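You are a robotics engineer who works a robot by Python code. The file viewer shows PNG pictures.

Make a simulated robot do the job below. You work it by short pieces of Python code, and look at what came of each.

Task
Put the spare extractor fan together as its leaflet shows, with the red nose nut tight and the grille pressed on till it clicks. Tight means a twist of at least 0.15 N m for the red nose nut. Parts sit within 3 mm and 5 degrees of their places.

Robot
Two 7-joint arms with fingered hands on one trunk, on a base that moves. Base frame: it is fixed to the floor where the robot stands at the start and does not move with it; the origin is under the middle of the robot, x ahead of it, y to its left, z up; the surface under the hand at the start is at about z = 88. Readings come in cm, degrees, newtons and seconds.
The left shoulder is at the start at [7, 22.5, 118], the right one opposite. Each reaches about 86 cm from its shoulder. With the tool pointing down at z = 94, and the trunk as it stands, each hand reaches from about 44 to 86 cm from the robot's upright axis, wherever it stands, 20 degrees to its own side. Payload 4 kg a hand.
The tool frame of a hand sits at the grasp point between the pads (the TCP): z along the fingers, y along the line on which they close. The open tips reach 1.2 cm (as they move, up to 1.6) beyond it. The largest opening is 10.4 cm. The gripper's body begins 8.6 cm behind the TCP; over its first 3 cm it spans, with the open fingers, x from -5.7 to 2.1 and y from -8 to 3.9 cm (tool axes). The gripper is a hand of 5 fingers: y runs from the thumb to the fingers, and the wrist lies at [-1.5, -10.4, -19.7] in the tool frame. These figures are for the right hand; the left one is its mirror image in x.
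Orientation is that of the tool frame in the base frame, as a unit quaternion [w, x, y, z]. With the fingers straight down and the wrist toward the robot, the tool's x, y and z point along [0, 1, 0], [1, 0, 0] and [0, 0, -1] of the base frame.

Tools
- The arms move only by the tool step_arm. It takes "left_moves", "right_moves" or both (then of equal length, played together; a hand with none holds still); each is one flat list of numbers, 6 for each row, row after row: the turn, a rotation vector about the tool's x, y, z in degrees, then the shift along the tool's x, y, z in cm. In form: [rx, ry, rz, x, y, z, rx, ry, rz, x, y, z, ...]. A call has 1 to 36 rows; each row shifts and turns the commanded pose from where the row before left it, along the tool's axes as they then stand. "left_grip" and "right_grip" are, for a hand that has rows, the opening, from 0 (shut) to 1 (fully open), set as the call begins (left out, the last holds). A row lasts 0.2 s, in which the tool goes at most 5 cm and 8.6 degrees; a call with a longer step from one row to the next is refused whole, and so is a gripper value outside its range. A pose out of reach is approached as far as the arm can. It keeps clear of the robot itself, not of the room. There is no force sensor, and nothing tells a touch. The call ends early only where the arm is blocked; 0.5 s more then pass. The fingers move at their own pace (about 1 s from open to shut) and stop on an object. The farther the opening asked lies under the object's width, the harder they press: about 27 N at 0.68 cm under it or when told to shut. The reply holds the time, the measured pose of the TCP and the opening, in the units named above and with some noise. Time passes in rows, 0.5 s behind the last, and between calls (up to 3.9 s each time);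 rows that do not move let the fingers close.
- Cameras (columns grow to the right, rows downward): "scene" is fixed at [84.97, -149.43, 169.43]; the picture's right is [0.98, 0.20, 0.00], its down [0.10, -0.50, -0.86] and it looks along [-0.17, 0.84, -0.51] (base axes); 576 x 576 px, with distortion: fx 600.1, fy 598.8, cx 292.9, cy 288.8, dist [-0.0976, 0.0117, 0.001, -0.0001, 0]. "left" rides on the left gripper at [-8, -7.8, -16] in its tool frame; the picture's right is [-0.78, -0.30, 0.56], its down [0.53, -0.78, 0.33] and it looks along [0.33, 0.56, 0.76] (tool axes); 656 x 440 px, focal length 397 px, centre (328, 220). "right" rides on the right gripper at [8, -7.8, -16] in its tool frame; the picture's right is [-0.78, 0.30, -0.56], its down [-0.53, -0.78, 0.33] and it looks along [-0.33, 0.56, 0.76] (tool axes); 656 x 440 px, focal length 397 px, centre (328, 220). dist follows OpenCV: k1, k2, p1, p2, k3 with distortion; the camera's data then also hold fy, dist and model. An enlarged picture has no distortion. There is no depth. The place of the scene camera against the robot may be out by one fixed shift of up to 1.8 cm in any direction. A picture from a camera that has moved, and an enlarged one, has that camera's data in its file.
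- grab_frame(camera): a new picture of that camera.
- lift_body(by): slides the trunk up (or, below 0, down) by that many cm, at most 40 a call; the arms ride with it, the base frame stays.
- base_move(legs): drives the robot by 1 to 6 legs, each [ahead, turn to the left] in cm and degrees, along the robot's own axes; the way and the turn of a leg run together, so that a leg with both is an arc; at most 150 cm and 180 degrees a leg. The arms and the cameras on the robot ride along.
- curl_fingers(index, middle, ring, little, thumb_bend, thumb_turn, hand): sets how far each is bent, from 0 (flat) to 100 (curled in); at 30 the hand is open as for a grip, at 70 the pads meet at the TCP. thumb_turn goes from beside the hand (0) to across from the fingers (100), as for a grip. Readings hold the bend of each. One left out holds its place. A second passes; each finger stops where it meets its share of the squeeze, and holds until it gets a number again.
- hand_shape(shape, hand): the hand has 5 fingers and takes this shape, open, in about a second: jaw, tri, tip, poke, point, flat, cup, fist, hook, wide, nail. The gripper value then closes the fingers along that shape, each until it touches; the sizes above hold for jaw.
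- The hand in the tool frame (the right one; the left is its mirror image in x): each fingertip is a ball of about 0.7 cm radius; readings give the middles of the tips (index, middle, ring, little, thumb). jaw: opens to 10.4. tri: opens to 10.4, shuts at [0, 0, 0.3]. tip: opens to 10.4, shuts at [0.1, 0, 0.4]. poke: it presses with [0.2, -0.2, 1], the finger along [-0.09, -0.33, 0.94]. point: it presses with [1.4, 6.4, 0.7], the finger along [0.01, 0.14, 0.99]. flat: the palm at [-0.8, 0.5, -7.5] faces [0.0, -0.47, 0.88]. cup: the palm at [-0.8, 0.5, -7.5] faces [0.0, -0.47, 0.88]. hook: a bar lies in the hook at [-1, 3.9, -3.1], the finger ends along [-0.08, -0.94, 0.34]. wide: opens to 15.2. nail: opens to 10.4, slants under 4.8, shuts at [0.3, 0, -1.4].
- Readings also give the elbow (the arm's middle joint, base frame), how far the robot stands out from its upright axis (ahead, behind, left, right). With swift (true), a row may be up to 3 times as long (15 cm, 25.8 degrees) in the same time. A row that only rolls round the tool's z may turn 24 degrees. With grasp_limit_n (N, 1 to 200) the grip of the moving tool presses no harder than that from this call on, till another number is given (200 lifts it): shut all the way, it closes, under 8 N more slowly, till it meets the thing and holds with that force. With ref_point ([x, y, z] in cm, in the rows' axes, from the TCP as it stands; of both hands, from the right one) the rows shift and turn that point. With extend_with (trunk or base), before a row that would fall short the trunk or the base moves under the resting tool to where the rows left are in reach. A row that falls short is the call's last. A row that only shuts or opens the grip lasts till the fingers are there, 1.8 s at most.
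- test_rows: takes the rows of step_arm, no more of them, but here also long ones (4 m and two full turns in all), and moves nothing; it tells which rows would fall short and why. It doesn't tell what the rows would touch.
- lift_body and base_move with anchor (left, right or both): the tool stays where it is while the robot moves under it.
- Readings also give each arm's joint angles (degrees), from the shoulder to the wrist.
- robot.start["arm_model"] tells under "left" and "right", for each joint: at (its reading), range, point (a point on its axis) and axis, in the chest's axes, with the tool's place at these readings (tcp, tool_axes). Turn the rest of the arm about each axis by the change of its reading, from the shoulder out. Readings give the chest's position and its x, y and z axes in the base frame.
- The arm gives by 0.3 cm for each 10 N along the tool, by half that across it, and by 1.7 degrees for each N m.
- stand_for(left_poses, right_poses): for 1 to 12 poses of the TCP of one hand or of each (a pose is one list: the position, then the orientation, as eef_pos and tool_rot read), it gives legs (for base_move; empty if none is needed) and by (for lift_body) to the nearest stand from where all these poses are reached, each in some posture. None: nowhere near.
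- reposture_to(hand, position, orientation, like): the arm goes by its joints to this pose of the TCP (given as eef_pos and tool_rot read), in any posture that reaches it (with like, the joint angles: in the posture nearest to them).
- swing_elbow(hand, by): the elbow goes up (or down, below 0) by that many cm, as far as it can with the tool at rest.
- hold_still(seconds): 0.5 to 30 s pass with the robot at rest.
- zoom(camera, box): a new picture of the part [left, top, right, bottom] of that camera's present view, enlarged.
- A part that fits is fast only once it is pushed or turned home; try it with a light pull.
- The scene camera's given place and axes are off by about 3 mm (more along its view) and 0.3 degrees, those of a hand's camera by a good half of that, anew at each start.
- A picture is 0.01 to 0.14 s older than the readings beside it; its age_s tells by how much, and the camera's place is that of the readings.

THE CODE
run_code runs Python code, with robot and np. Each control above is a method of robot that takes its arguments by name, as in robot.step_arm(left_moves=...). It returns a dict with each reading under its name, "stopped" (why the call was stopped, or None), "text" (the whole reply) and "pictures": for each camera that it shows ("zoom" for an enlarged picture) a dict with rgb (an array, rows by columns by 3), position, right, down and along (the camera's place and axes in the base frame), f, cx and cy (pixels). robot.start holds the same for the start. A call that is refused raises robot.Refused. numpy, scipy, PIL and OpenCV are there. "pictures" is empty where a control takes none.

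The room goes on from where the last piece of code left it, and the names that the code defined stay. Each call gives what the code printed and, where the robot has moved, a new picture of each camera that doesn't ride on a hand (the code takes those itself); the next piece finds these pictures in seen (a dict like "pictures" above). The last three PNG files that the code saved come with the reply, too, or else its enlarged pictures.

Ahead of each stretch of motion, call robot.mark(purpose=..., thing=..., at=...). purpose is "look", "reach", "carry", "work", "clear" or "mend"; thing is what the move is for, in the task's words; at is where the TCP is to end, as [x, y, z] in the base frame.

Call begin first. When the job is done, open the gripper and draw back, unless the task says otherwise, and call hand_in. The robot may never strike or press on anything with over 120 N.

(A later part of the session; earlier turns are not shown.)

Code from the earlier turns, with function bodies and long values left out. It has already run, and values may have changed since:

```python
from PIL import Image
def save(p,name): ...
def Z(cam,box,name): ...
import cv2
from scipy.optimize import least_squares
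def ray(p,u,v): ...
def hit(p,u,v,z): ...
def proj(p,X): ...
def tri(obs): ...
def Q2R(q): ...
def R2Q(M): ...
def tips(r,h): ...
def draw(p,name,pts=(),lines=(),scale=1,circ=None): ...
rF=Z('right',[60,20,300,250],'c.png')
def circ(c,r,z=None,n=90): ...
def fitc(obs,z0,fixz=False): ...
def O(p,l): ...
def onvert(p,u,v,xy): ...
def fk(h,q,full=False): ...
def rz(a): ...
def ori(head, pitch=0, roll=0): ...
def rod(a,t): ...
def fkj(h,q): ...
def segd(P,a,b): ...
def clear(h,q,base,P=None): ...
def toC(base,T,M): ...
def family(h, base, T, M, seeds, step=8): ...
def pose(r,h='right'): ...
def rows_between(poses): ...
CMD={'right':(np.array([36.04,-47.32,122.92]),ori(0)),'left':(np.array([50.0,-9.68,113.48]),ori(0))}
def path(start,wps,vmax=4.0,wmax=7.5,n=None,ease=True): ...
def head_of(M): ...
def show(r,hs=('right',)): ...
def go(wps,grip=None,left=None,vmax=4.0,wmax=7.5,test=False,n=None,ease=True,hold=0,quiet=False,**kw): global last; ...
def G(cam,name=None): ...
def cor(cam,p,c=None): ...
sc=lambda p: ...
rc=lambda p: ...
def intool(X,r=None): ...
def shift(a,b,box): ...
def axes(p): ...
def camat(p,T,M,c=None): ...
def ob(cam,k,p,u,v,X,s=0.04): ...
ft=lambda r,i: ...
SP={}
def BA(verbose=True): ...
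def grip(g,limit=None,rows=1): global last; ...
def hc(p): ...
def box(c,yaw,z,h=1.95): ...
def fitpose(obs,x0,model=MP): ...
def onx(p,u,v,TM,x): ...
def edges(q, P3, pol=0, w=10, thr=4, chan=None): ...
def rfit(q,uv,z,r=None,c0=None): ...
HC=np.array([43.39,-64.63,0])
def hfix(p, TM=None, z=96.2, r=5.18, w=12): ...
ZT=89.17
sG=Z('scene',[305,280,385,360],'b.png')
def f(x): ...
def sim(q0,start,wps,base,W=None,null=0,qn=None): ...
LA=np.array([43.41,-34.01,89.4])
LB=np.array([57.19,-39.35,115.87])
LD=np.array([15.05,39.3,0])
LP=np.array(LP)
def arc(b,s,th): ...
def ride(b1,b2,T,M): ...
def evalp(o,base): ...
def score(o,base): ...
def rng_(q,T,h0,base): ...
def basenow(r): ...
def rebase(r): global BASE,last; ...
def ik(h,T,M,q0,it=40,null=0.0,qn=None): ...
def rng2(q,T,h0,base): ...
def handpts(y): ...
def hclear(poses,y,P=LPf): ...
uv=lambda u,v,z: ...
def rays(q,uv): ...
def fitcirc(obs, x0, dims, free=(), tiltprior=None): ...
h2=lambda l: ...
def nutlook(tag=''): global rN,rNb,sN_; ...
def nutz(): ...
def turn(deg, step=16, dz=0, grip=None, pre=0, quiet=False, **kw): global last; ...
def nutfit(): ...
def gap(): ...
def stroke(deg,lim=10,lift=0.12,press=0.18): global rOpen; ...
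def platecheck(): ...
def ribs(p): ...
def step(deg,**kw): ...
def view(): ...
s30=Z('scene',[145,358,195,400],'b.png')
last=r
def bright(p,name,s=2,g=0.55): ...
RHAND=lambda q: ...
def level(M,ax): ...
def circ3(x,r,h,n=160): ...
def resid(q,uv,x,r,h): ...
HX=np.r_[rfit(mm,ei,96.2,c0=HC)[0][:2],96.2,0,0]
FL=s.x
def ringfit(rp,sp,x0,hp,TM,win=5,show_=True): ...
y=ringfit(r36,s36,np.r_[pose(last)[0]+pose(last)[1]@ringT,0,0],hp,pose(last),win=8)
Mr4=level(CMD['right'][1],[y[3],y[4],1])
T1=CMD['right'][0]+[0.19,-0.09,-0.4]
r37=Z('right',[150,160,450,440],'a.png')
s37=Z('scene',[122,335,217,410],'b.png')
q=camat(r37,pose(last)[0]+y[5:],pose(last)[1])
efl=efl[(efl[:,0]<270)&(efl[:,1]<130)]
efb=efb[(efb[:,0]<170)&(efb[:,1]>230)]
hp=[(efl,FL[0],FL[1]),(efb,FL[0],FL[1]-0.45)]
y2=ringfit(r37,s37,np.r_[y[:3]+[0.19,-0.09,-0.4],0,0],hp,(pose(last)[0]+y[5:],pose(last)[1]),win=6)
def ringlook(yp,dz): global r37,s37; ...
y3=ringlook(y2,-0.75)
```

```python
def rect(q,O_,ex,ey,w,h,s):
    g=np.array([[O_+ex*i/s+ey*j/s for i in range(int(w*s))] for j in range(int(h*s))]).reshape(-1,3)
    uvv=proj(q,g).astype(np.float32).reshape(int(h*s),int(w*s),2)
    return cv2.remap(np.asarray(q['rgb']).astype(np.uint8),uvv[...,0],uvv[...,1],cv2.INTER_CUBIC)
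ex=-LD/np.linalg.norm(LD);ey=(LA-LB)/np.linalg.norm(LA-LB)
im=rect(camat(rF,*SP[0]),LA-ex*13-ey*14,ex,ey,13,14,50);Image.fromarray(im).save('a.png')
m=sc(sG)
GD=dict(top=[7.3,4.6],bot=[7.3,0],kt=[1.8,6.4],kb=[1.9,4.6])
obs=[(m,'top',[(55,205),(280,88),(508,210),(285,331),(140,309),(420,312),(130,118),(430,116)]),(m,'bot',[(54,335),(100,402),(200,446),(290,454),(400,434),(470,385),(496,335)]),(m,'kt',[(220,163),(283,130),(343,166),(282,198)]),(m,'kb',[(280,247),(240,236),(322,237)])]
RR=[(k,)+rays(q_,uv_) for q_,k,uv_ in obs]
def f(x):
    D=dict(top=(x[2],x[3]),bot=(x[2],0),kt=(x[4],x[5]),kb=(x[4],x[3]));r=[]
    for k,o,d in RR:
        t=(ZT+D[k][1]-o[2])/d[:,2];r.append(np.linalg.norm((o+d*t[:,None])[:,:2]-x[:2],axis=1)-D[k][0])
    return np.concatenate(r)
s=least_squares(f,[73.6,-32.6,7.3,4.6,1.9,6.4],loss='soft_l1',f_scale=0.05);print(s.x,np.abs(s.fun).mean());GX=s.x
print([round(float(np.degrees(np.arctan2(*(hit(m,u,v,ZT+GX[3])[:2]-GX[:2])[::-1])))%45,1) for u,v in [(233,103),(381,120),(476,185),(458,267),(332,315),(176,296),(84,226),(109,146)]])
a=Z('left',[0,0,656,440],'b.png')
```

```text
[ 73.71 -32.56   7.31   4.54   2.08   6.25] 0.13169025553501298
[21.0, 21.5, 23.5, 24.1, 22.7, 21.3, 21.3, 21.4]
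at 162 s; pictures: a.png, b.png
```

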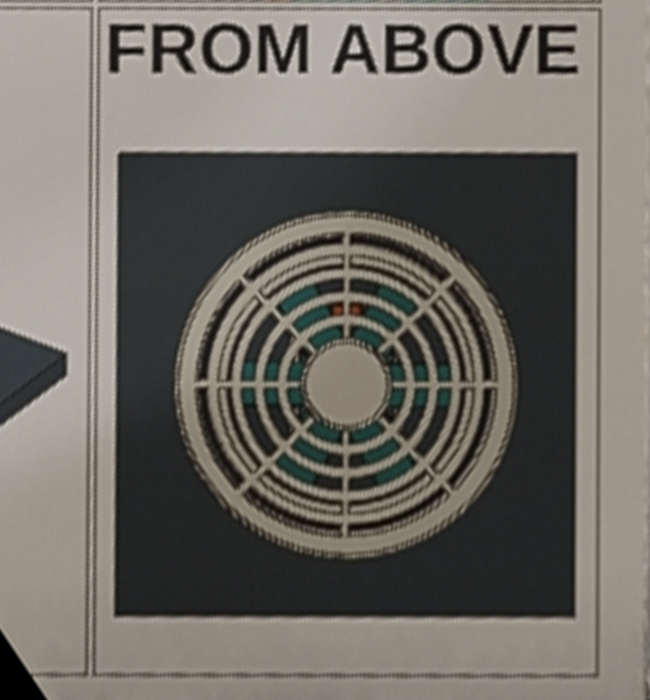

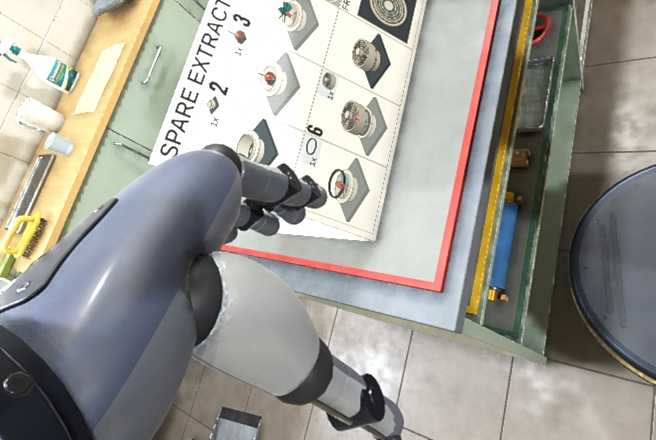

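```python
m=sc(s30)
for n,(u,v,z) in dict(hi1=(1138,307,95.7),hi2=(303,100,95.7),lo=(1018,203,94.7)).items():
    P=hit(m,u/2,v/2,z)-HC;print(n,P,np.hypot(*P[:2]),(np.degrees(np.arctan2(P[1],P[0]))+(-10.4 if n[0]=='h' else 10.4))%60)
GC=np.array([73.4,-32.85,0]);B2=basenow(last);qq=np.array(last['right_joint angles'])
res=[]
for th2 in (5,12,20,28,36):
  for lift in (6,10,14,18):
    for hd_ in (67,80,95):
        w1=[(np.r_[CMD['right'][0][:2],101],ori(-8)),(HC+[4,2,106],ori(hd_-(th2-B2[2])))]
        o1=sim(qq,CMD['right'],w1,B2);b=B2[:2]+(th2,B2[3]+lift);s_=ride(B2,b,*w1[-1])
        sw=min(min(clear('right',o1[-1][0],B2[:2]+(B2[2]+(th2-B2[2])*f_,B2[3]+lift))[0].values()) for f_ in (.4,.6,.8,1))
        o2=sim(o1[-1][0],s_,[(GC+[0,0,104],ori(hd_)),(GC+[0,0,94.9],ori(hd_))],b)
        c,mg,e=score(o2,b);c=min(min(clear('right',q_,b)[0].values()) for q_,e_ in o2)
        if e<0.1: res.append((min(c,sw),sw,mg,th2,lift,hd_,s_[0],o2[-1][0]))
res.sort(key=lambda x:-x[0])
for x in res[:16]: print(np.round(x[:6],1),x[6].round(),x[7].round())
```

```text
hi1 [ 4.55  1.87 95.7 ] 4.922660482303218 11.901305446302333
hi2 [-3.69  3.16 95.7 ] 4.858392987925625 9.021976642045644
lo [ 2.5   4.24 94.7 ] 4.919553093579035 9.86833220210491
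[ 4.7 11.6  1.  36.  14.  95. ] [ 86. -12. 120.] [  25.   82.  -75.   42.  162.  -73. -130.]
[ 4.6 13.1  1.  36.  18.  95. ] [ 86. -12. 124.] [  25.   74.  -76.   31.  163.  -75. -133.]
[ 4.5 11.   1.  36.  10.  95. ] [ 86. -12. 116.] [  55.   88. -104.   50.  163.  -72. -127.]
[ 4.3  9.9  4.1 28.  14.  95. ] [ 83. -22. 120.] [  58.   73. -106.   40.  160.  -73. -126.]
[ 4.2 11.6  1.  28.  18.  95. ] [ 83. -22. 124.] [  49.   65. -100.   28.  163.  -75. -131.]
[ 4.  12.6  1.  28.  18.  80. ] [ 83. -22. 124.] [  42.   73.  -90.   42.  163.  -62. -119.]
[ 3.9 11.   1.  28.  14.  80. ] [ 83. -22. 120.] [  56.   79. -104.   51.  163.  -60. -116.]
[ 3.5  9.3 10.6 28.  10.  95. ] [ 83. -22. 116.] [  66.   79. -107.   48.  153.  -73. -121.]
[ 3.4 11.3  3.7 36.  10.  80. ] [ 86. -12. 116.] [  94.   95. -138.   58.  160.  -61. -114.]
[ 3.1 12.   7.9 20.  18.  80. ] [ 79. -31. 124.] [  55.   62.  -97.   37.  156.  -63. -115.]
[ 3.1 10.4  6.5 28.  10.  80. ] [ 83. -22. 116.] [  72.   84. -113.   58.  157.  -60. -110.]
[ 2.7  9.3 17.8 20.  14.  95. ] [ 79. -31. 120.] [  60.   62.  -95.   34.  146.  -76. -121.]
[ 2.7  9.2 13.4 36.   6.  95. ] [ 86. -12. 112.] [  86.   94. -122.   55.  151.  -75. -119.]
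[ 2.7 10.3 12.3 20.  14.  80. ] [ 79. -31. 120.] [  61.   69.  -99.   47.  152.  -62. -109.]
[ 2.6 11.1 13.6 20.  18.  95. ] [ 79. -31. 124.] [  54.   51.  -93.   16.  149.  -81. -128.]
[ 2.1  9.4 17.3 28.   6.  95. ] [ 83. -22. 112.] [  74.   84. -106.   54.  147.  -75. -115.]
at 162 s; pictures: none, as the robot has not moved
```

```python
for th2,lift,hd_ in ((22,14,85),(26,12,85),(26,14,90),(30,12,85)):
    dth=th2-B2[2];pre=rz(-dth)@(GC-np.r_[B2[:2],0])+np.r_[B2[:2],0]
    w1=[(np.r_[CMD['right'][0][:2],101],ori(-8)),(pre+[0,0,106],ori(hd_-dth))]
    o1=sim(qq,CMD['right'],w1,B2);b=B2[:2]+(th2,B2[3]+lift);s_=ride(B2,b,*w1[-1])
    w2=[(GC+[0,0,104],ori(hd_)),(GC+[0,0,94.9],ori(hd_))]
    o2=sim(o1[-1][0],s_,w2,b);print(th2,lift,hd_,pre,evalp(o2,b))
    w3=[(GC+[0,0,103],ori(hd_)),(uv(81,-14,108),ori(hd_-15)),(uv(75,-33,109),ori(hd_-55)),(HC+[0,0,107],ori(hd_-90)),(HC+[0,0,101],ori(hd_-90))]
    o3=sim(o2[-1][0],w2[-1],w3,b);print('   ',evalp(o3,b))
    print('    grille gap',min(np.linalg.norm((circ(T+[0,0,-z],7.3,n=24)[:,None]-LP[None]),axis=2).min() for T,M in path(w2[-1],w3)[2:] for z in (1.2,5.7)))
```

```text
22 14 85 [ 39.94 -61.97   0.  ] clr 3.3 fore@12/13 err 0.00 lim 9 q [  62.   69. -103.   44.  155.  -66. -115.] elb [ 49. -37. 131.]
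    clr 4.8 cam@1/33 err 0.00 lim 7 q [  85.  131. -127.   70.  157.  -33.  -77.] elb [ 17. -45. 139.]
    grille gap 4.594506679060076
26 12 85 [ 35.23 -63.79   0.  ] clr 3.6 fore@11/12 err 0.00 lim 5 q [  67.   77. -111.   51.  159.  -64. -116.] elb [ 49. -38. 132.]
    clr 4.8 cam@1/33 err 0.02 lim 5 q [  89.  139. -121.   69.  144.  -39.  -70.] elb [ 16. -44. 135.]
    grille gap 4.594506679060076
26 14 90 [ 35.23 -63.79   0.  ] clr 4.1 fore@12/13 err 0.00 lim 3 q [  62.   73. -109.   43.  161.  -69. -122.] elb [ 50. -36. 132.]
    clr 5.6 fore@0/33 err 0.00 lim 6 q [  88.  135. -128.   64.  158.  -41.  -84.] elb [ 18. -44. 138.]
    grille gap 4.594506679060076
30 12 85 [ 30.41 -65.27   0.  ] clr 4.1 fore@11/12 err 0.01 lim 1 q [  64.   82. -112.   52.  163.  -64. -119.] elb [ 50. -37. 133.]
    clr 4.8 cam@1/33 err 0.01 lim 3 q [  87.  142. -125.   65.  154.  -40.  -77.] elb [ 18. -43. 136.]
    grille gap 4.594506679060076
at 162 s; pictures: none, as the robot has not moved
```

```python
th2,lift,hd_=23,14,85
dth=th2-B2[2];pre=rz(-dth)@(GC-np.r_[B2[:2],0])+np.r_[B2[:2],0];T=CMD['right'][0]
robot.mark(purpose='clear',thing='ring',at=list(pre+[0,0,106]))
r=go([(T+[0,0,0.25],Mr4)],n=1,ease=False,grip=0.95,quiet=True);print(r['right_opening'])
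r=go([(np.r_[T[:2],100.5],ori(-8)),(pre+[0,0,106],ori(hd_-dth))],wmax=8.3)
s38=Z('scene',[122,335,217,410],'b.png')
draw(sc(s38),'b.png',[],[circ(HX,6.36,95.85),circ(HX,6.36,94.9),circ(HX,5.18,96.2),circ(HC,1.39,97.05)],scale=2)
```

```text
12.8
t 165.4 stopped None
right [ 38.62 -62.46 105.71] head 48.53 zaxis [0.001, -0.003, -1.0] dev [-0.15 -0.01 -0.29] [-0.15 -0.07  0.28] open 14.31
  q [90.3, 87.5, -87.4, 66.2, 125.6, -88.2, -83.2] elbow [8.42, -51.78, 124.13]
  tips [[0.64, 7.93, -1.05], [-1.08, 8.03, -0.97], [-2.68, 8.08, -1.25], [-4.49, 7.47, -3.39], [0.07, -8.09, -1.05]] bend [17.0, 18.0, 16.0, 3.0, 0.0, 100.0]
at 165 s; pictures: scene, b.png
```

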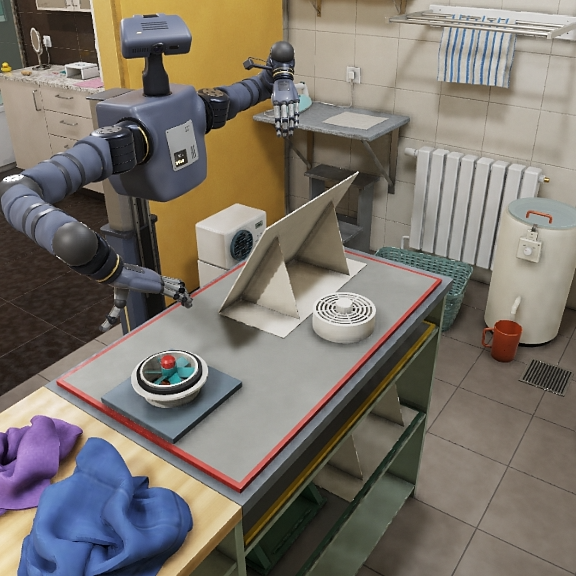

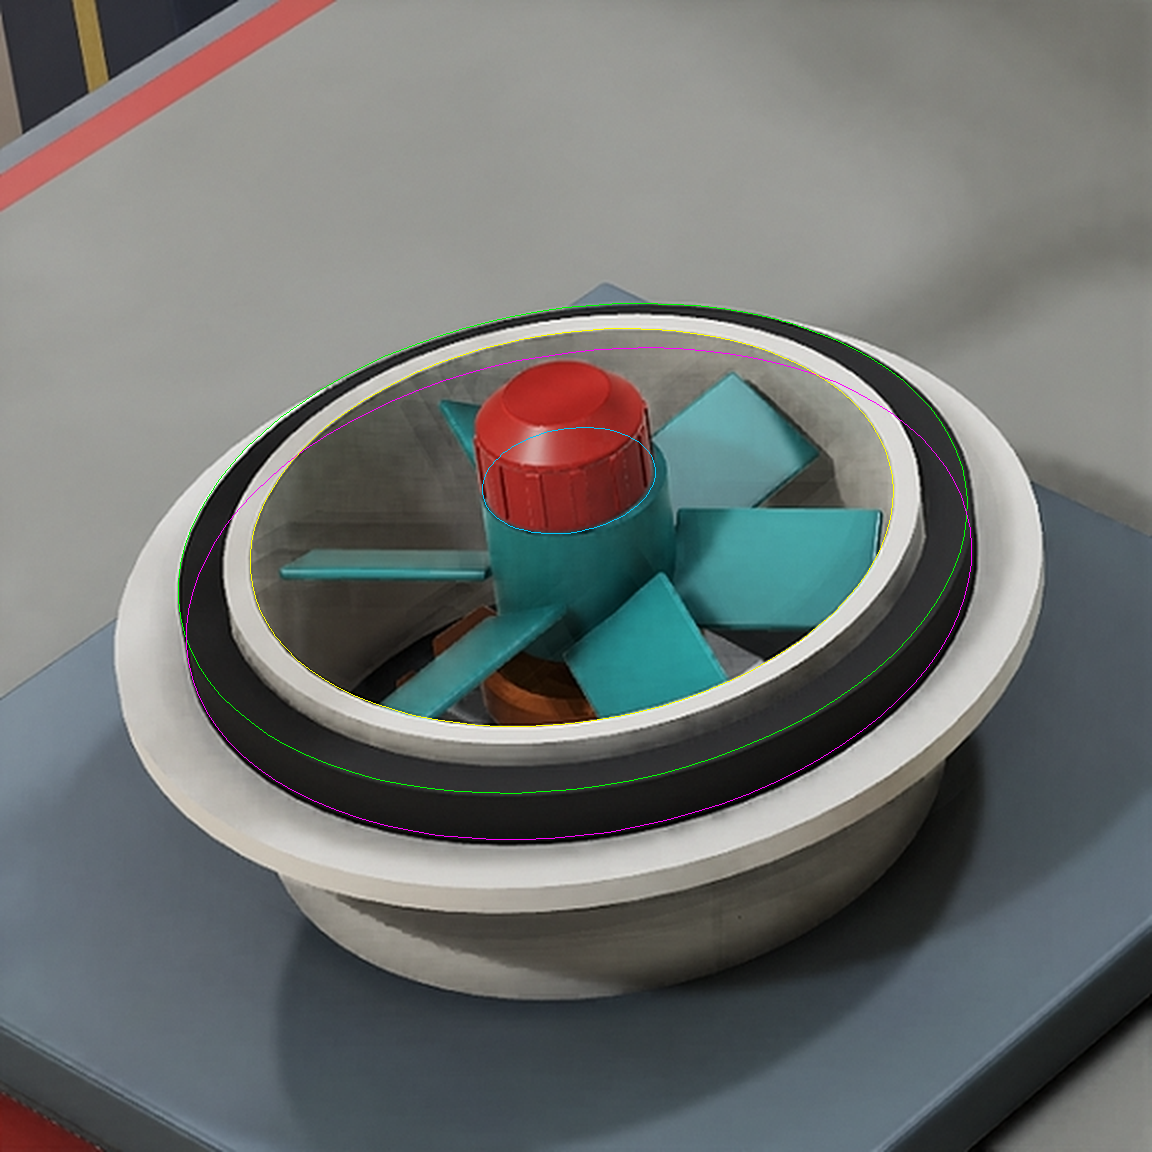

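```python
robot.mark(purpose='reach',thing='grille',at=[73.4,-32.85,94.9])
r=robot.hand_shape(shape='tri',hand='right');last=r
BASE=basenow(last)
r=robot.lift_body(by=14);rebase(r)
r=robot.base_move(legs=[[0,dth-0.8]]);rebase(r)
r39=G('right','a.png')
w2=[(GC+[0,0,110],ori(hd_)),(GC+[0,0,101],ori(hd_)),(GC+[0,0,94.9],ori(hd_))]
print(evalp(sim(last['right_joint angles'],CMD['right'],w2,BASE),BASE));go(w2,test=True);
```

```text
base [ 11.66   4.45 -13.74 137.83] [11.6, 4.5, -13.5]
t 168.6 stopped None
right [ 38.81 -62.51 119.76] head 48.42 zaxis [-0.001, -0.002, -1.0] dev [ 0.08 -0.07  0.03] [-0.11  0.04  0.17] open 10.17
  q [88.2, 87.3, -84.7, 66.1, 125.1, -88.6, -82.9] elbow [8.75, -51.9, 138.05]
  tips [[0.88, 5.95, 0.31], [-0.89, 5.86, 0.35], [-2.5, -0.71, -5.5], [-3.63, -0.83, -6.2], [-0.01, -6.01, 0.05]] bend [31.0, 30.0, 95.0, 96.0, 29.0, 97.0]
base [ 11.63   4.41  22.01 137.84] [11.36, 4.22, 22.2]
t 170.9 stopped None
right [ 72.61 -34.2  119.89] head 84.16 zaxis [-0.0, -0.002, -1.0] dev [-0.08 -0.15  0.15] [-0.11  0.01  0.15] open 10.17
  q [88.1, 87.4, -84.6, 66.1, 125.1, -88.6, -82.8] elbow [42.01, -42.82, 138.27]
  tips [[0.88, 5.95, 0.31], [-0.89, 5.86, 0.35], [-2.5, -0.71, -5.5], [-3.63, -0.83, -6.2], [-0.01, -6.01, 0.05]] bend [31.0, 30.0, 95.0, 96.0, 29.0, 97.0]
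clr 3.0 fore@12/13 err 0.00 lim 13 q [  59.   70.  -97.   46.  151.  -66. -113.] elb [ 48. -38. 131.]
8 every row is in reach
right fingertips at the last pose, as now bent (base frame): [[73.0, -26.9, 94.7], [74.8, -27.0, 94.6], [75.8, -33.7, 100.5], [76.9, -33.9, 101.2], [72.9, -38.8, 94.9]]
at 171 s; pictures: scene, a.png
```

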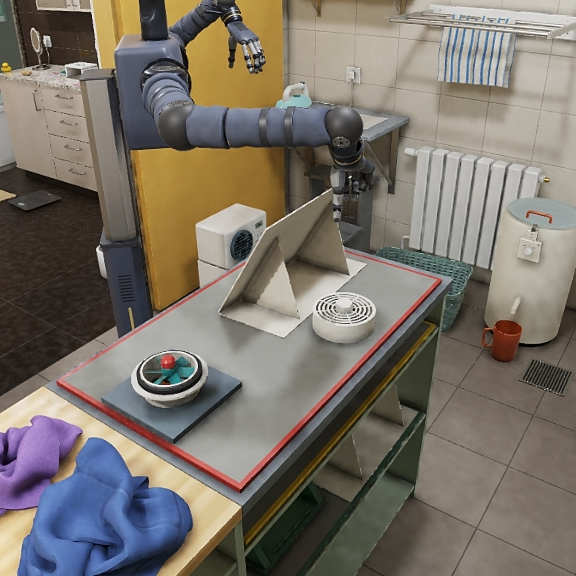

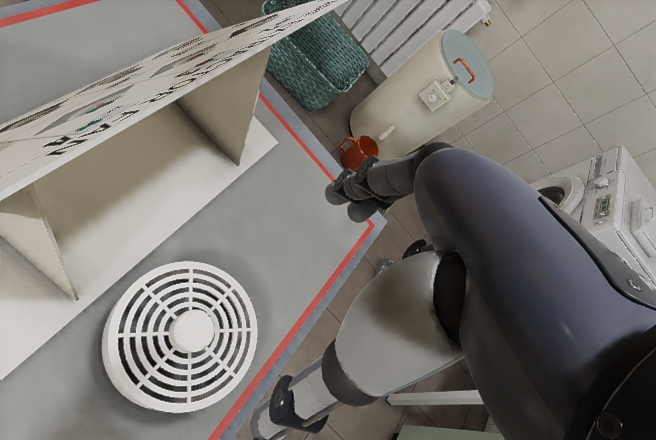

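```python
CMD['right']=(0.5*CMD['right'][0]+0.5*pose(last)[0]+[0,0,0.05],CMD['right'][1])
r39b=Z('right',[90,250,280,425],'c.png');q=hc(r39b)
k=hit(hc(r39),193,330,ZT+6.25);print(k)
e=edges(q,circ(k,7.3,ZT+4.54,120),-1,10,thr=5);e=e[e[:,0]>300];print(rfit(q,e,ZT+4.54,c0=k))
GC=np.r_[k[:2],0];Mg=ori(hd_)
r=go([(GC+[0,0,112],Mg),(GC+[0,0,99],Mg)],grip=0.53,grasp_limit_n=15)
r40=Z('right',[110,150,460,440],'a.png')
q=camat(r40,*pose(last));draw(q,'a.png',[GC+[0,0,ZT+6.25]],[circ(GC,7.3,ZT+4.54),circ(GC,2.0,ZT+6.25),circ(GC,2.0,ZT+4.54)],scale=2)
o2=sim(r['right_joint angles'],CMD['right'],[(GC+[0,0,94.9],Mg)],basenow(r));print(evalp(o2,basenow(r)))
```

```text
[ 73.25 -32.67  95.42]
(array([ 73.43, -32.57,   7.37]), np.float64(1.0), 66)
t 173.3 stopped None
right [ 73.13 -32.55  99.17] head 84.96 zaxis [-0.0, -0.002, -1.0] dev [-0.12  0.12  0.17] [-0.11  0.   -0.04] open 5.51
  q [65.5, 76.2, -97.8, 55.1, 145.6, -65.8, -106.6] elbow [46.39, -39.69, 133.27]
  tips [[0.85, 3.32, 0.48], [-0.89, 3.57, 0.33], [-2.5, -0.71, -5.55], [-3.63, -0.83, -6.2], [-0.03, -3.57, 0.29]] bend [49.0, 49.0, 95.0, 96.0, 49.0, 100.0]
clr 3.0 fore@2/3 err 0.00 lim 13 q [  59.   71.  -98.   47.  151.  -65. -113.] elb [ 48. -38. 131.]
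at 173 s; pictures: scene, c.png, a.png
```

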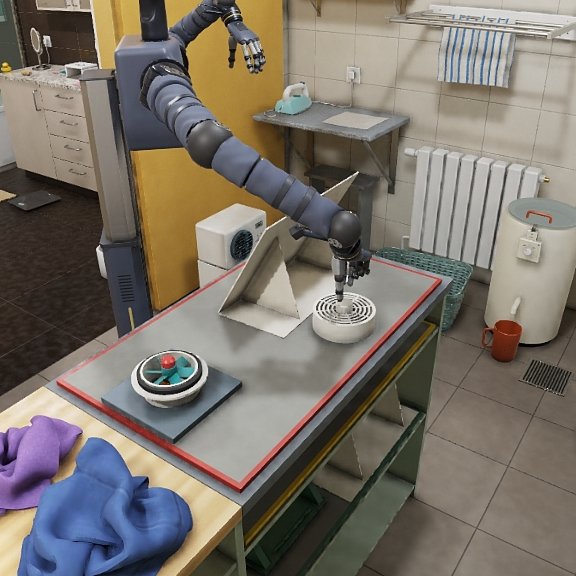

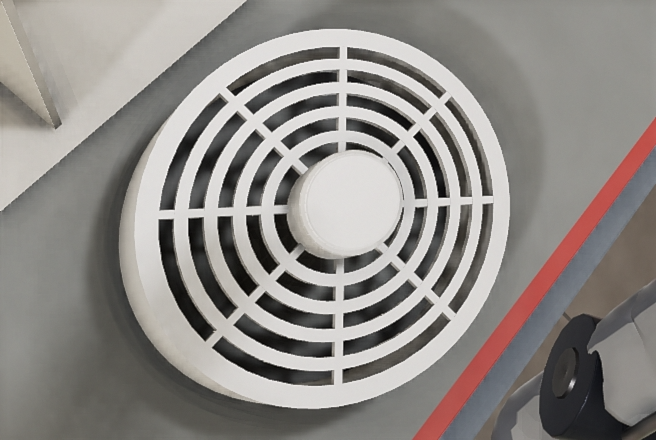

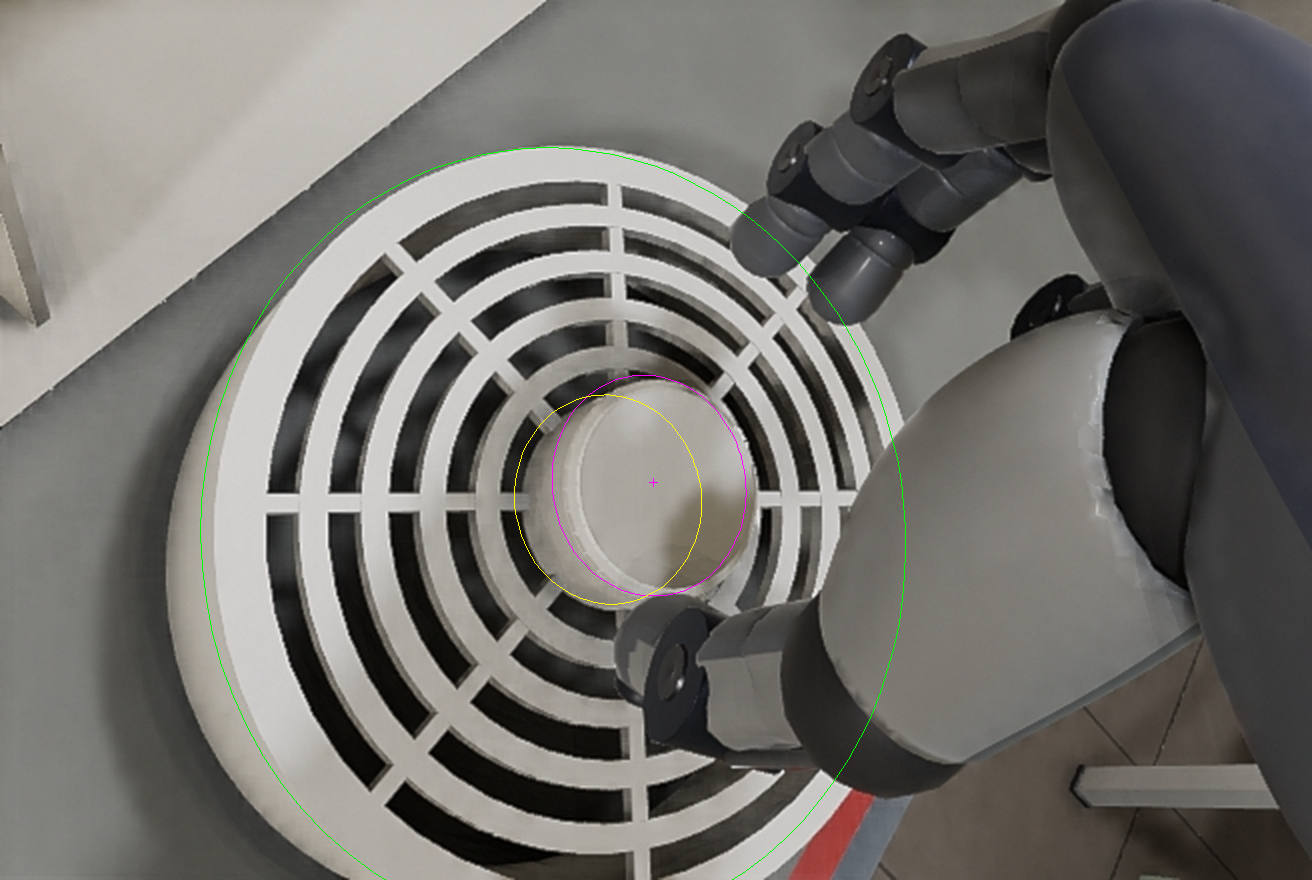

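```python
import inspect
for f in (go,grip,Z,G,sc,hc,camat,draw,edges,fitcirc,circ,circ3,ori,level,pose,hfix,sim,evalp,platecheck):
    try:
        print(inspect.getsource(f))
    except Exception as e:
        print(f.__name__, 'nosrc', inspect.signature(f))
print(CMD['right'], GC)
p=G('right','r41'); s=G('scene','s41')
```

```text
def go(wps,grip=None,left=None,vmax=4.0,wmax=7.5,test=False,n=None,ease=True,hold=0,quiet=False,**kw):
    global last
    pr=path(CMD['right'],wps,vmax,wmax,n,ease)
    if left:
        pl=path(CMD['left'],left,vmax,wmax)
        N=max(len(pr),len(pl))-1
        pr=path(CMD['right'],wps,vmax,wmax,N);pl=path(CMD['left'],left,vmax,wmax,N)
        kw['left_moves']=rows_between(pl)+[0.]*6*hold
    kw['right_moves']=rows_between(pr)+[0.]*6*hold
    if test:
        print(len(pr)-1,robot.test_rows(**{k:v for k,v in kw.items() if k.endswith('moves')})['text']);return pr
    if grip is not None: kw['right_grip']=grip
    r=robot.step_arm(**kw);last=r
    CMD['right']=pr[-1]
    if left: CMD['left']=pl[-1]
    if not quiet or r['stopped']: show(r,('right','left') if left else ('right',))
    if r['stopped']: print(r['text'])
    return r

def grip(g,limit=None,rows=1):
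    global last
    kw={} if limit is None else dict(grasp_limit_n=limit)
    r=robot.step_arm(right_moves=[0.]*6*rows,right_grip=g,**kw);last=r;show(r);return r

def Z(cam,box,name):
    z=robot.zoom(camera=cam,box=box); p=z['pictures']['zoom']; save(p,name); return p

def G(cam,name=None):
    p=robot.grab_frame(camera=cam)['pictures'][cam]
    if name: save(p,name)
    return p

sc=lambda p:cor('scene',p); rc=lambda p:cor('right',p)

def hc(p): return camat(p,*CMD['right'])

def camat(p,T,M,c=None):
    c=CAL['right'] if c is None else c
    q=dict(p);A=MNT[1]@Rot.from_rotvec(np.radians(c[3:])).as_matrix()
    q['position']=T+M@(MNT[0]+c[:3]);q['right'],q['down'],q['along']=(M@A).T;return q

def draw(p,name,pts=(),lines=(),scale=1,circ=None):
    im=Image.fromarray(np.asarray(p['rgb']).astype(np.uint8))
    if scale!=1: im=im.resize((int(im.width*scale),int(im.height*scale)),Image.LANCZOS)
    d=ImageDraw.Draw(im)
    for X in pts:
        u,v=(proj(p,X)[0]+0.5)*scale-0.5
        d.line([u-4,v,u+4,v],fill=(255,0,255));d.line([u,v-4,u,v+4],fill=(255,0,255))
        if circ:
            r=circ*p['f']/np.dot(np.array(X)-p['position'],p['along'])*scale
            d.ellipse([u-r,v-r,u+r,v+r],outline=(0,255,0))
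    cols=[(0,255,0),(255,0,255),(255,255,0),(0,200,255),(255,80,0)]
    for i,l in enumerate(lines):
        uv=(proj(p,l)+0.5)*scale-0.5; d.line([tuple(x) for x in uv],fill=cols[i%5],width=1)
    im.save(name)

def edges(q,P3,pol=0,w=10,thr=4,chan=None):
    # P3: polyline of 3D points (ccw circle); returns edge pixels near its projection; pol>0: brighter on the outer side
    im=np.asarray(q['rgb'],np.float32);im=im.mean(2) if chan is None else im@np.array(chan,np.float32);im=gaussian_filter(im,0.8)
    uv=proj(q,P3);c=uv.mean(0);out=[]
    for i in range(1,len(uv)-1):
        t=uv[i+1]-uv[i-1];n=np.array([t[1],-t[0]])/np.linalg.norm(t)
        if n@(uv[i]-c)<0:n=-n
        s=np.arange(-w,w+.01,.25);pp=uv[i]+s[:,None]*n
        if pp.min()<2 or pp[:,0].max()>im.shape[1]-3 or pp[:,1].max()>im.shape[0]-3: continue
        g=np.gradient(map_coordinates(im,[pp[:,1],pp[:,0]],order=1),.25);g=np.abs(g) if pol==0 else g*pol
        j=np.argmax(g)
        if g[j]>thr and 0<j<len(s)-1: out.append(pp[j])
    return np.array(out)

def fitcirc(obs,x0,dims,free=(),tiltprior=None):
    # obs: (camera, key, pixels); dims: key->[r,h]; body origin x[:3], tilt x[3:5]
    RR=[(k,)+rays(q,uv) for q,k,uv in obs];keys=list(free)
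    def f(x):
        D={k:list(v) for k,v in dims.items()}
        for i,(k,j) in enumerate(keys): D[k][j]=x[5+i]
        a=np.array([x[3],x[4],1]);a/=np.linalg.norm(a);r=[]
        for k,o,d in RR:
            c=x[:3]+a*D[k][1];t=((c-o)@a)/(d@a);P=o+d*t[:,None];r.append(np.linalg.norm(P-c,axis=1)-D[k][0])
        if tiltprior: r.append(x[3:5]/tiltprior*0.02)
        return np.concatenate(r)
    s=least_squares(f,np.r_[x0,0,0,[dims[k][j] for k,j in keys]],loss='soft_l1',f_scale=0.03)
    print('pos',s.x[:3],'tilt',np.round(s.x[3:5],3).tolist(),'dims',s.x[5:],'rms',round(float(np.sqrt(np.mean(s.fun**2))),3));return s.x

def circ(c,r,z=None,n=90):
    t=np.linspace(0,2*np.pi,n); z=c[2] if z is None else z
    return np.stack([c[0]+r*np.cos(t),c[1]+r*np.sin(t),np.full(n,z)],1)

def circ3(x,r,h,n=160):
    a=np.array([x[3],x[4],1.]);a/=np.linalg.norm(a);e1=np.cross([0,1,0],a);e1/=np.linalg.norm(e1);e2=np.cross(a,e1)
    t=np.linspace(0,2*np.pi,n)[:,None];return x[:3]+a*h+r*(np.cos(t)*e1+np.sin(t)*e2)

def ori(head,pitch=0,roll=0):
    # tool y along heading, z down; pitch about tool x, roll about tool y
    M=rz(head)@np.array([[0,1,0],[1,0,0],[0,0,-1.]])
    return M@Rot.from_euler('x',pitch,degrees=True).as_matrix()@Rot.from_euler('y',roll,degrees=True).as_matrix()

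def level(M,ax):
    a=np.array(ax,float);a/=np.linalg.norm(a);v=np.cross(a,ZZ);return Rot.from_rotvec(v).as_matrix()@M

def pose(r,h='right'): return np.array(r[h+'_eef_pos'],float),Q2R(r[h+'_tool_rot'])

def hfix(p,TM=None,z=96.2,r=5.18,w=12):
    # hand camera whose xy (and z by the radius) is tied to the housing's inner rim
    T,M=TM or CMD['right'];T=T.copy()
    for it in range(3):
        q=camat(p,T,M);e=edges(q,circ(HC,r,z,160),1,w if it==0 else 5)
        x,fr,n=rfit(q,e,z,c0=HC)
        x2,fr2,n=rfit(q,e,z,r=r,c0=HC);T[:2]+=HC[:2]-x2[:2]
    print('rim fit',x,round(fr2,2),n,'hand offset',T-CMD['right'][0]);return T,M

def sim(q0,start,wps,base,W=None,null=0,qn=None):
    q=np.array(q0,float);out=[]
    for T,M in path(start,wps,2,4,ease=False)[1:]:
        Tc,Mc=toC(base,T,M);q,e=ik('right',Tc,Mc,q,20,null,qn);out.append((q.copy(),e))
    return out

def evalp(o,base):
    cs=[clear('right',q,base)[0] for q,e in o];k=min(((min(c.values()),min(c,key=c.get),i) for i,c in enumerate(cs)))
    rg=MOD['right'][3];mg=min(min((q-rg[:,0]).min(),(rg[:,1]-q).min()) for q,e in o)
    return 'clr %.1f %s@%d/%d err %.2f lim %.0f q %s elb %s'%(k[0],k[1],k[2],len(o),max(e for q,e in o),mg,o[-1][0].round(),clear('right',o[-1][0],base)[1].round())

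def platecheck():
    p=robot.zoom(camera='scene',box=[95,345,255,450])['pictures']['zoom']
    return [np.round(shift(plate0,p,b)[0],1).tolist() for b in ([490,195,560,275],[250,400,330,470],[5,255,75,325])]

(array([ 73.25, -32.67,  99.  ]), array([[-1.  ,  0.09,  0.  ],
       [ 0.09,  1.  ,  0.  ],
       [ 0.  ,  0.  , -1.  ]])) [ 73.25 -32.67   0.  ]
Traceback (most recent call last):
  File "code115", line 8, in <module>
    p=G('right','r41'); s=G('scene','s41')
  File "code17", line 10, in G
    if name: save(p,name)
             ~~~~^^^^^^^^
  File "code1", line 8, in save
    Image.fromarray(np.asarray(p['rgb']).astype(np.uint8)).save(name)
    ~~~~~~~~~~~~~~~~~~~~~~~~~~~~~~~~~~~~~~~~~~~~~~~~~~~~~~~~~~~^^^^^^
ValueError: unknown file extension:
at 173 s; pictures: none, as the robot has not moved
```

```python
p=G('right','r41.png'); s=G('scene','s41.png')
z=Z('right',[110,150,460,440],'z41.png')
q=hc(z)
draw(q,'z41d.png',pts=[GC+[0,0,ZT+6.25]],lines=[circ(GC,2.0,ZT+6.25),circ(GC,7.3,ZT+0.0),circ(GC,7.3,ZT+4.54)],scale=2)
```

```text
at 173 s; pictures: s41.png, z41.png, z41d.png
```

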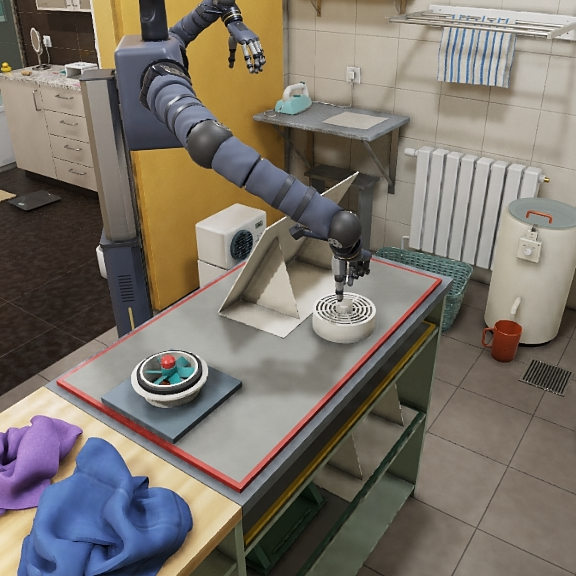

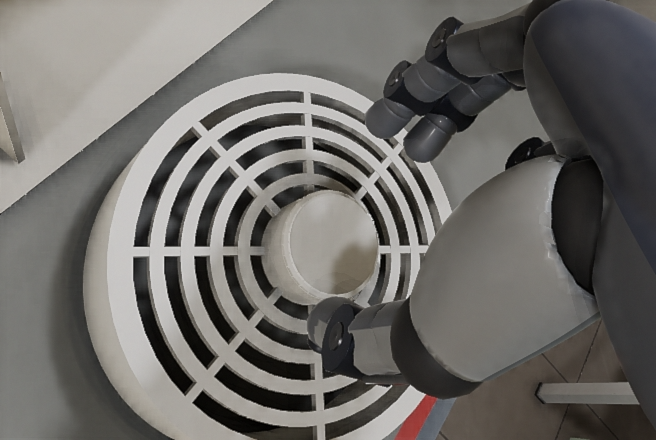

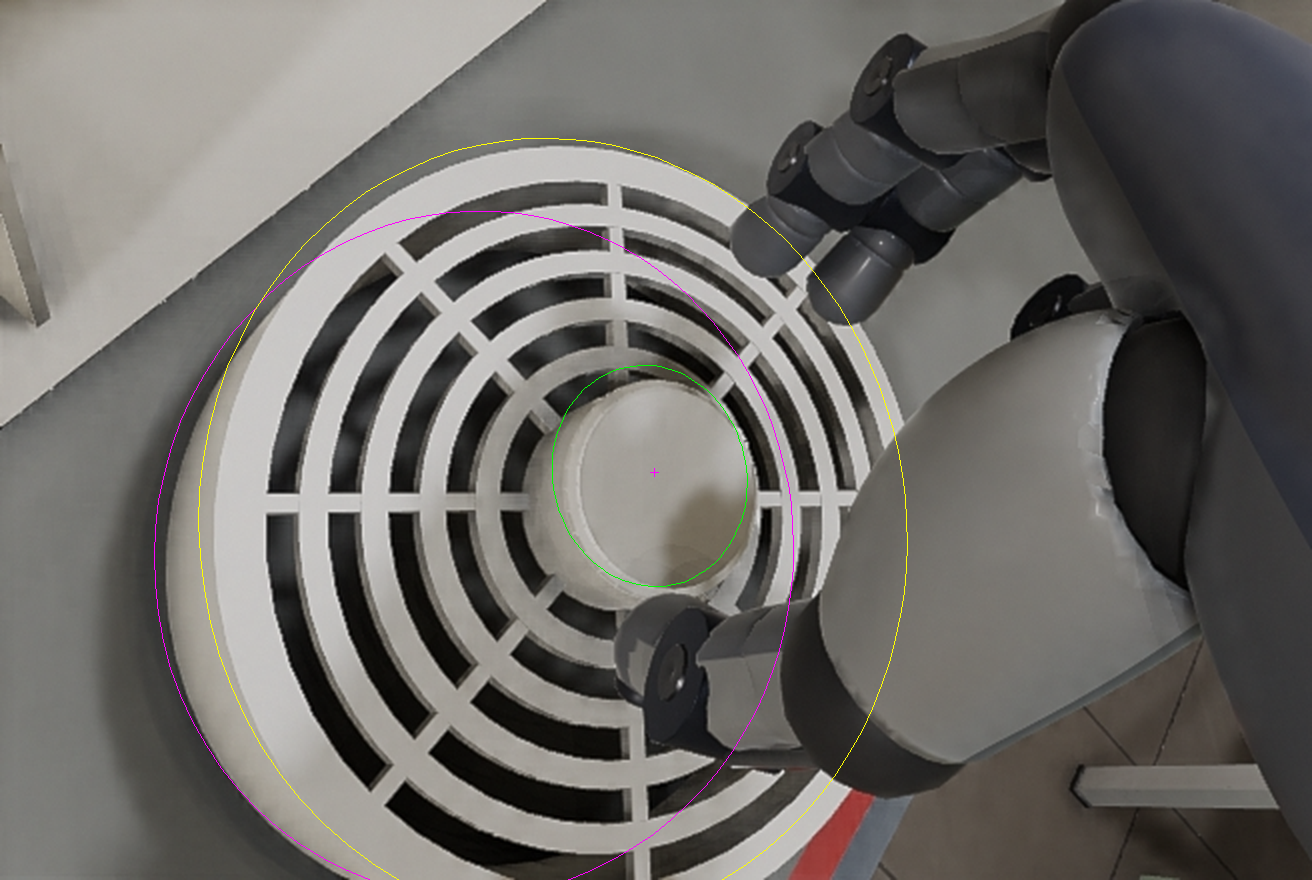

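```python
c=hit(q,[(669.5-0.5)/2,(486-0.5)/2],ZT+6.25); print(c)
c=np.ravel(c)
e1=edges(q,circ(c,7.25,ZT+4.54,200)[::1],-1,6)
e2=edges(q,circ(c,6.35,ZT+4.54,200),1,5)
print(len(e1),len(e2))
x=rfit(q,e1,ZT+4.54,c0=c);print(x)
x=rfit(q,e2,ZT+4.54,c0=c);print(x)
draw(q,'z41d.png',pts=[c],lines=[circ(c,1.85,ZT+6.25),circ(c,7.3,ZT+0.0),circ(c,7.25,ZT+4.54),circ(c,2.0,ZT+4.54)],scale=2)
print(pose(last), last['right_fingertips'] if 'right_fingertips' in last else [k for k in last.keys()])
```

```text
Traceback (most recent call last):
  File "code117", line 1, in <module>
    c=hit(q,[(669.5-0.5)/2,(486-0.5)/2],ZT+6.25); print(c)
TypeError: hit() missing 1 required positional argument: 'z'
at 173 s; pictures: none, as the robot has not moved
```

```python
c=hit(q,(669.5-0.5)/2,(486-0.5)/2,ZT+6.25); print(c)
c=np.ravel(c)
e1=edges(q,circ(c,7.25,ZT+4.54,200)[::1],-1,6)
e2=edges(q,circ(c,6.35,ZT+4.54,200),1,5)
print(len(e1),len(e2))
x=rfit(q,e1,ZT+4.54,c0=c);print(x)
x=rfit(q,e2,ZT+4.54,c0=c);print(x)
draw(q,'z41d.png',pts=[c],lines=[circ(c,1.85,ZT+6.25),circ(c,7.3,ZT+0.0),circ(c,7.25,ZT+4.54),circ(c,2.0,ZT+4.54)],scale=2)
print(pose(last), [k for k in last.keys()])
```

```text
[ 73.62 -32.78  95.42]
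111 39
(array([ 73.62, -32.75,   7.39]), np.float64(0.954954954954955), 111)
(array([ 73.69, -32.64,   6.47]), np.float64(0.46153846153846156), 39)
(array([ 73.13, -32.55,  99.17]), array([[-1.  ,  0.09, -0.  ],
       [ 0.09,  1.  , -0.  ],
       [-0.  , -0.  , -1.  ]])) ['stopped', 'text', 'time', 'left_eef_pos', 'left_tool_rot', 'left_opening', 'left_shape', 'left_bend', 'left_fingertips', 'left_joint angles', 'left_elbow', 'right_eef_pos', 'right_tool_rot', 'right_opening', 'right_shape', 'right_bend', 'right_fingertips', 'right_joint angles', 'right_elbow', "right joints allow a turn about the tool's z of", 'trunk travel left (down, up)', 'robot x, y, heading', 'stands out', 'chest position', 'chest axes', 'pictures']
at 173 s; pictures: z41d.png
```

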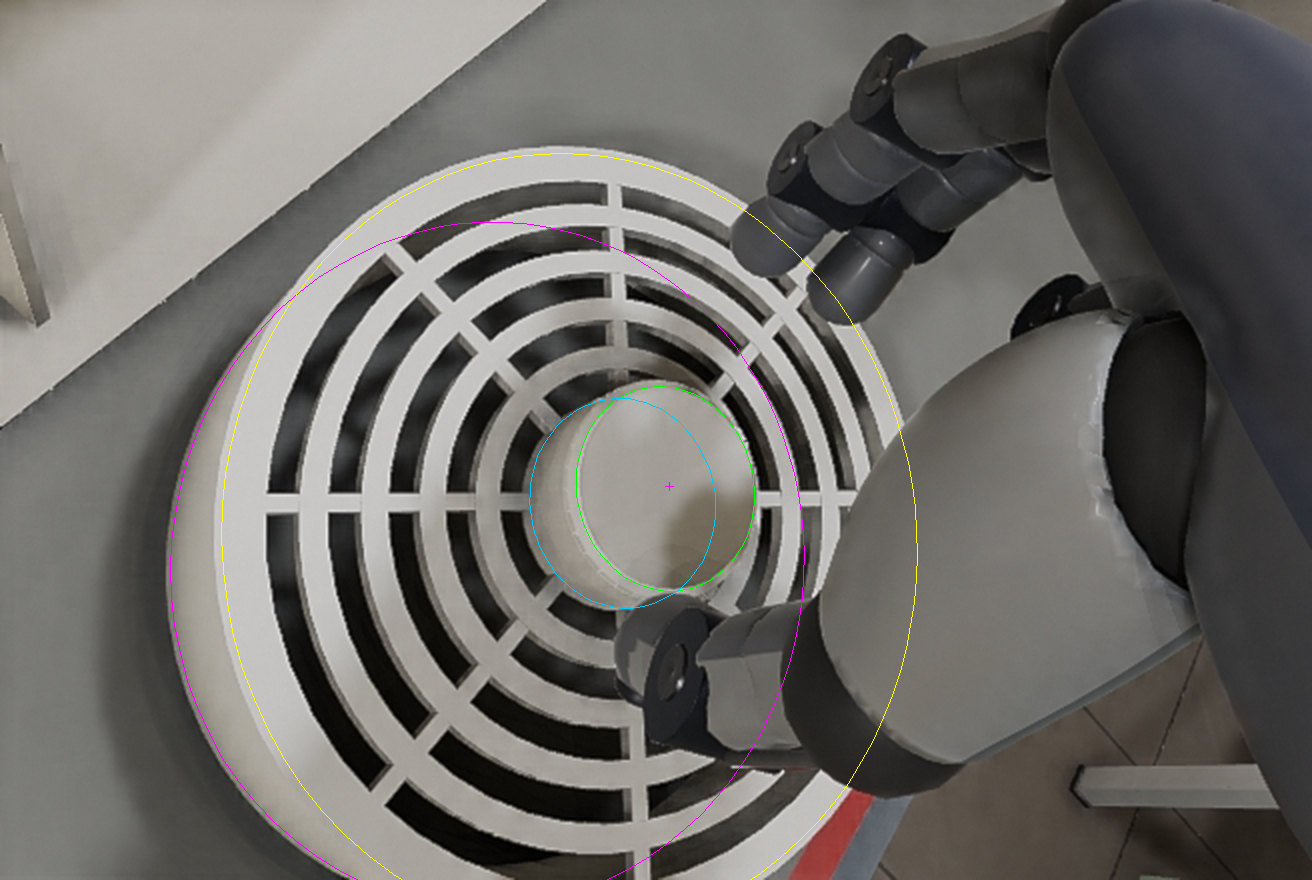

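```python
T,M=pose(last)
ft=np.array(last['right_fingertips']);print(ft)
print(last['text'])
```

```text
[[ 0.85  3.32  0.48]
 [-0.89  3.57  0.33]
 [-2.5  -0.71 -5.55]
 [-3.63 -0.83 -6.2 ]
 [-0.03 -3.57  0.29]]
time: 173.3
left_eef_pos: [30.48, 37.96, 133.98]
left_tool_rot: [0.0, 0.899, 0.438, -0.002]
left_opening: 10.34
left_shape: jaw
left_bend: [30.0, 30.0, 30.0, 30.0, 30.0, 97.0]
left_fingertips: [[-0.69, 5.85, 0.35], [1.14, 5.87, 0.37], [2.85, 5.96, -0.01], [4.29, 5.71, -1.91], [-0.01, -5.92, 0.22]]
left_joint angles: [76.2, 88.2, -35.5, 136.7, 124.3, -80.0, -3.5]
left_elbow: [-0.19, 59.52, 138.87]
right_eef_pos: [73.13, -32.55, 99.17]
right_tool_rot: [0.0, 0.044, 0.999, -0.001]
right_opening: 5.51
right_shape: tri
right_bend: [49.0, 49.0, 95.0, 96.0, 49.0, 100.0]
right_fingertips: [[0.85, 3.32, 0.48], [-0.89, 3.57, 0.33], [-2.5, -0.71, -5.55], [-3.63, -0.83, -6.2], [-0.03, -3.57, 0.29]]
right_joint angles: [65.5, 76.2, -97.8, 55.1, 145.6, -65.8, -106.6]
right_elbow: [46.39, -39.69, 133.27]
right joints allow a turn about the tool's z of: [50.0, -80.0]
trunk travel left (down, up): [-87.4, 6.6]
robot x, y, heading: [11.36, 4.22, 22.2]
stands out: [49.9, 27.0, 62.3, 73.6]
chest position: [11.64, 4.47, 137.79]
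chest axes: [[0.9273, 0.3743, -0.0002], [-0.3743, 0.9273, 0.0001], [0.0002, 0.0, 1.0]]
at 173 s; pictures: none, as the robot has not moved
```

```python
GC=np.array([73.60,-32.74,0])
robot.mark(purpose='reach',thing='grille',at=[73.6,-32.74,95.05])
go([(GC+[0,0,97.2],Mg),(GC+[0,0,95.05],Mg)],vmax=1.6)
z=Z('right',[110,150,460,440],'z42.png')
q=hc(z)
draw(q,'z42d.png',pts=[GC+[0,0,ZT+6.25]],lines=[circ(GC,1.85,ZT+6.25),circ(GC,7.39,ZT+4.54),circ(GC,2.0,ZT+4.54)],scale=2)
zs=Z('scene',[295,255,395,355],'zs42.png')
```

```text
t 174.6 stopped None
right [ 73.66 -32.66  95.09] head 84.96 zaxis [-0.0, -0.002, -1.0] dev [0.06 0.08 0.04] [-0.11  0.   -0.04] open 5.51
  q [59.2, 70.5, -96.5, 46.3, 150.1, -65.8, -112.3] elbow [48.03, -38.15, 130.95]
  tips [[0.85, 3.32, 0.48], [-0.89, 3.57, 0.33], [-2.5, -0.71, -5.55], [-3.63, -0.83, -6.2], [-0.03, -3.57, 0.29]] bend [49.0, 49.0, 95.0, 96.0, 49.0, 100.0]
at 175 s; pictures: scene, z42.png, z42d.png, zs42.png
```

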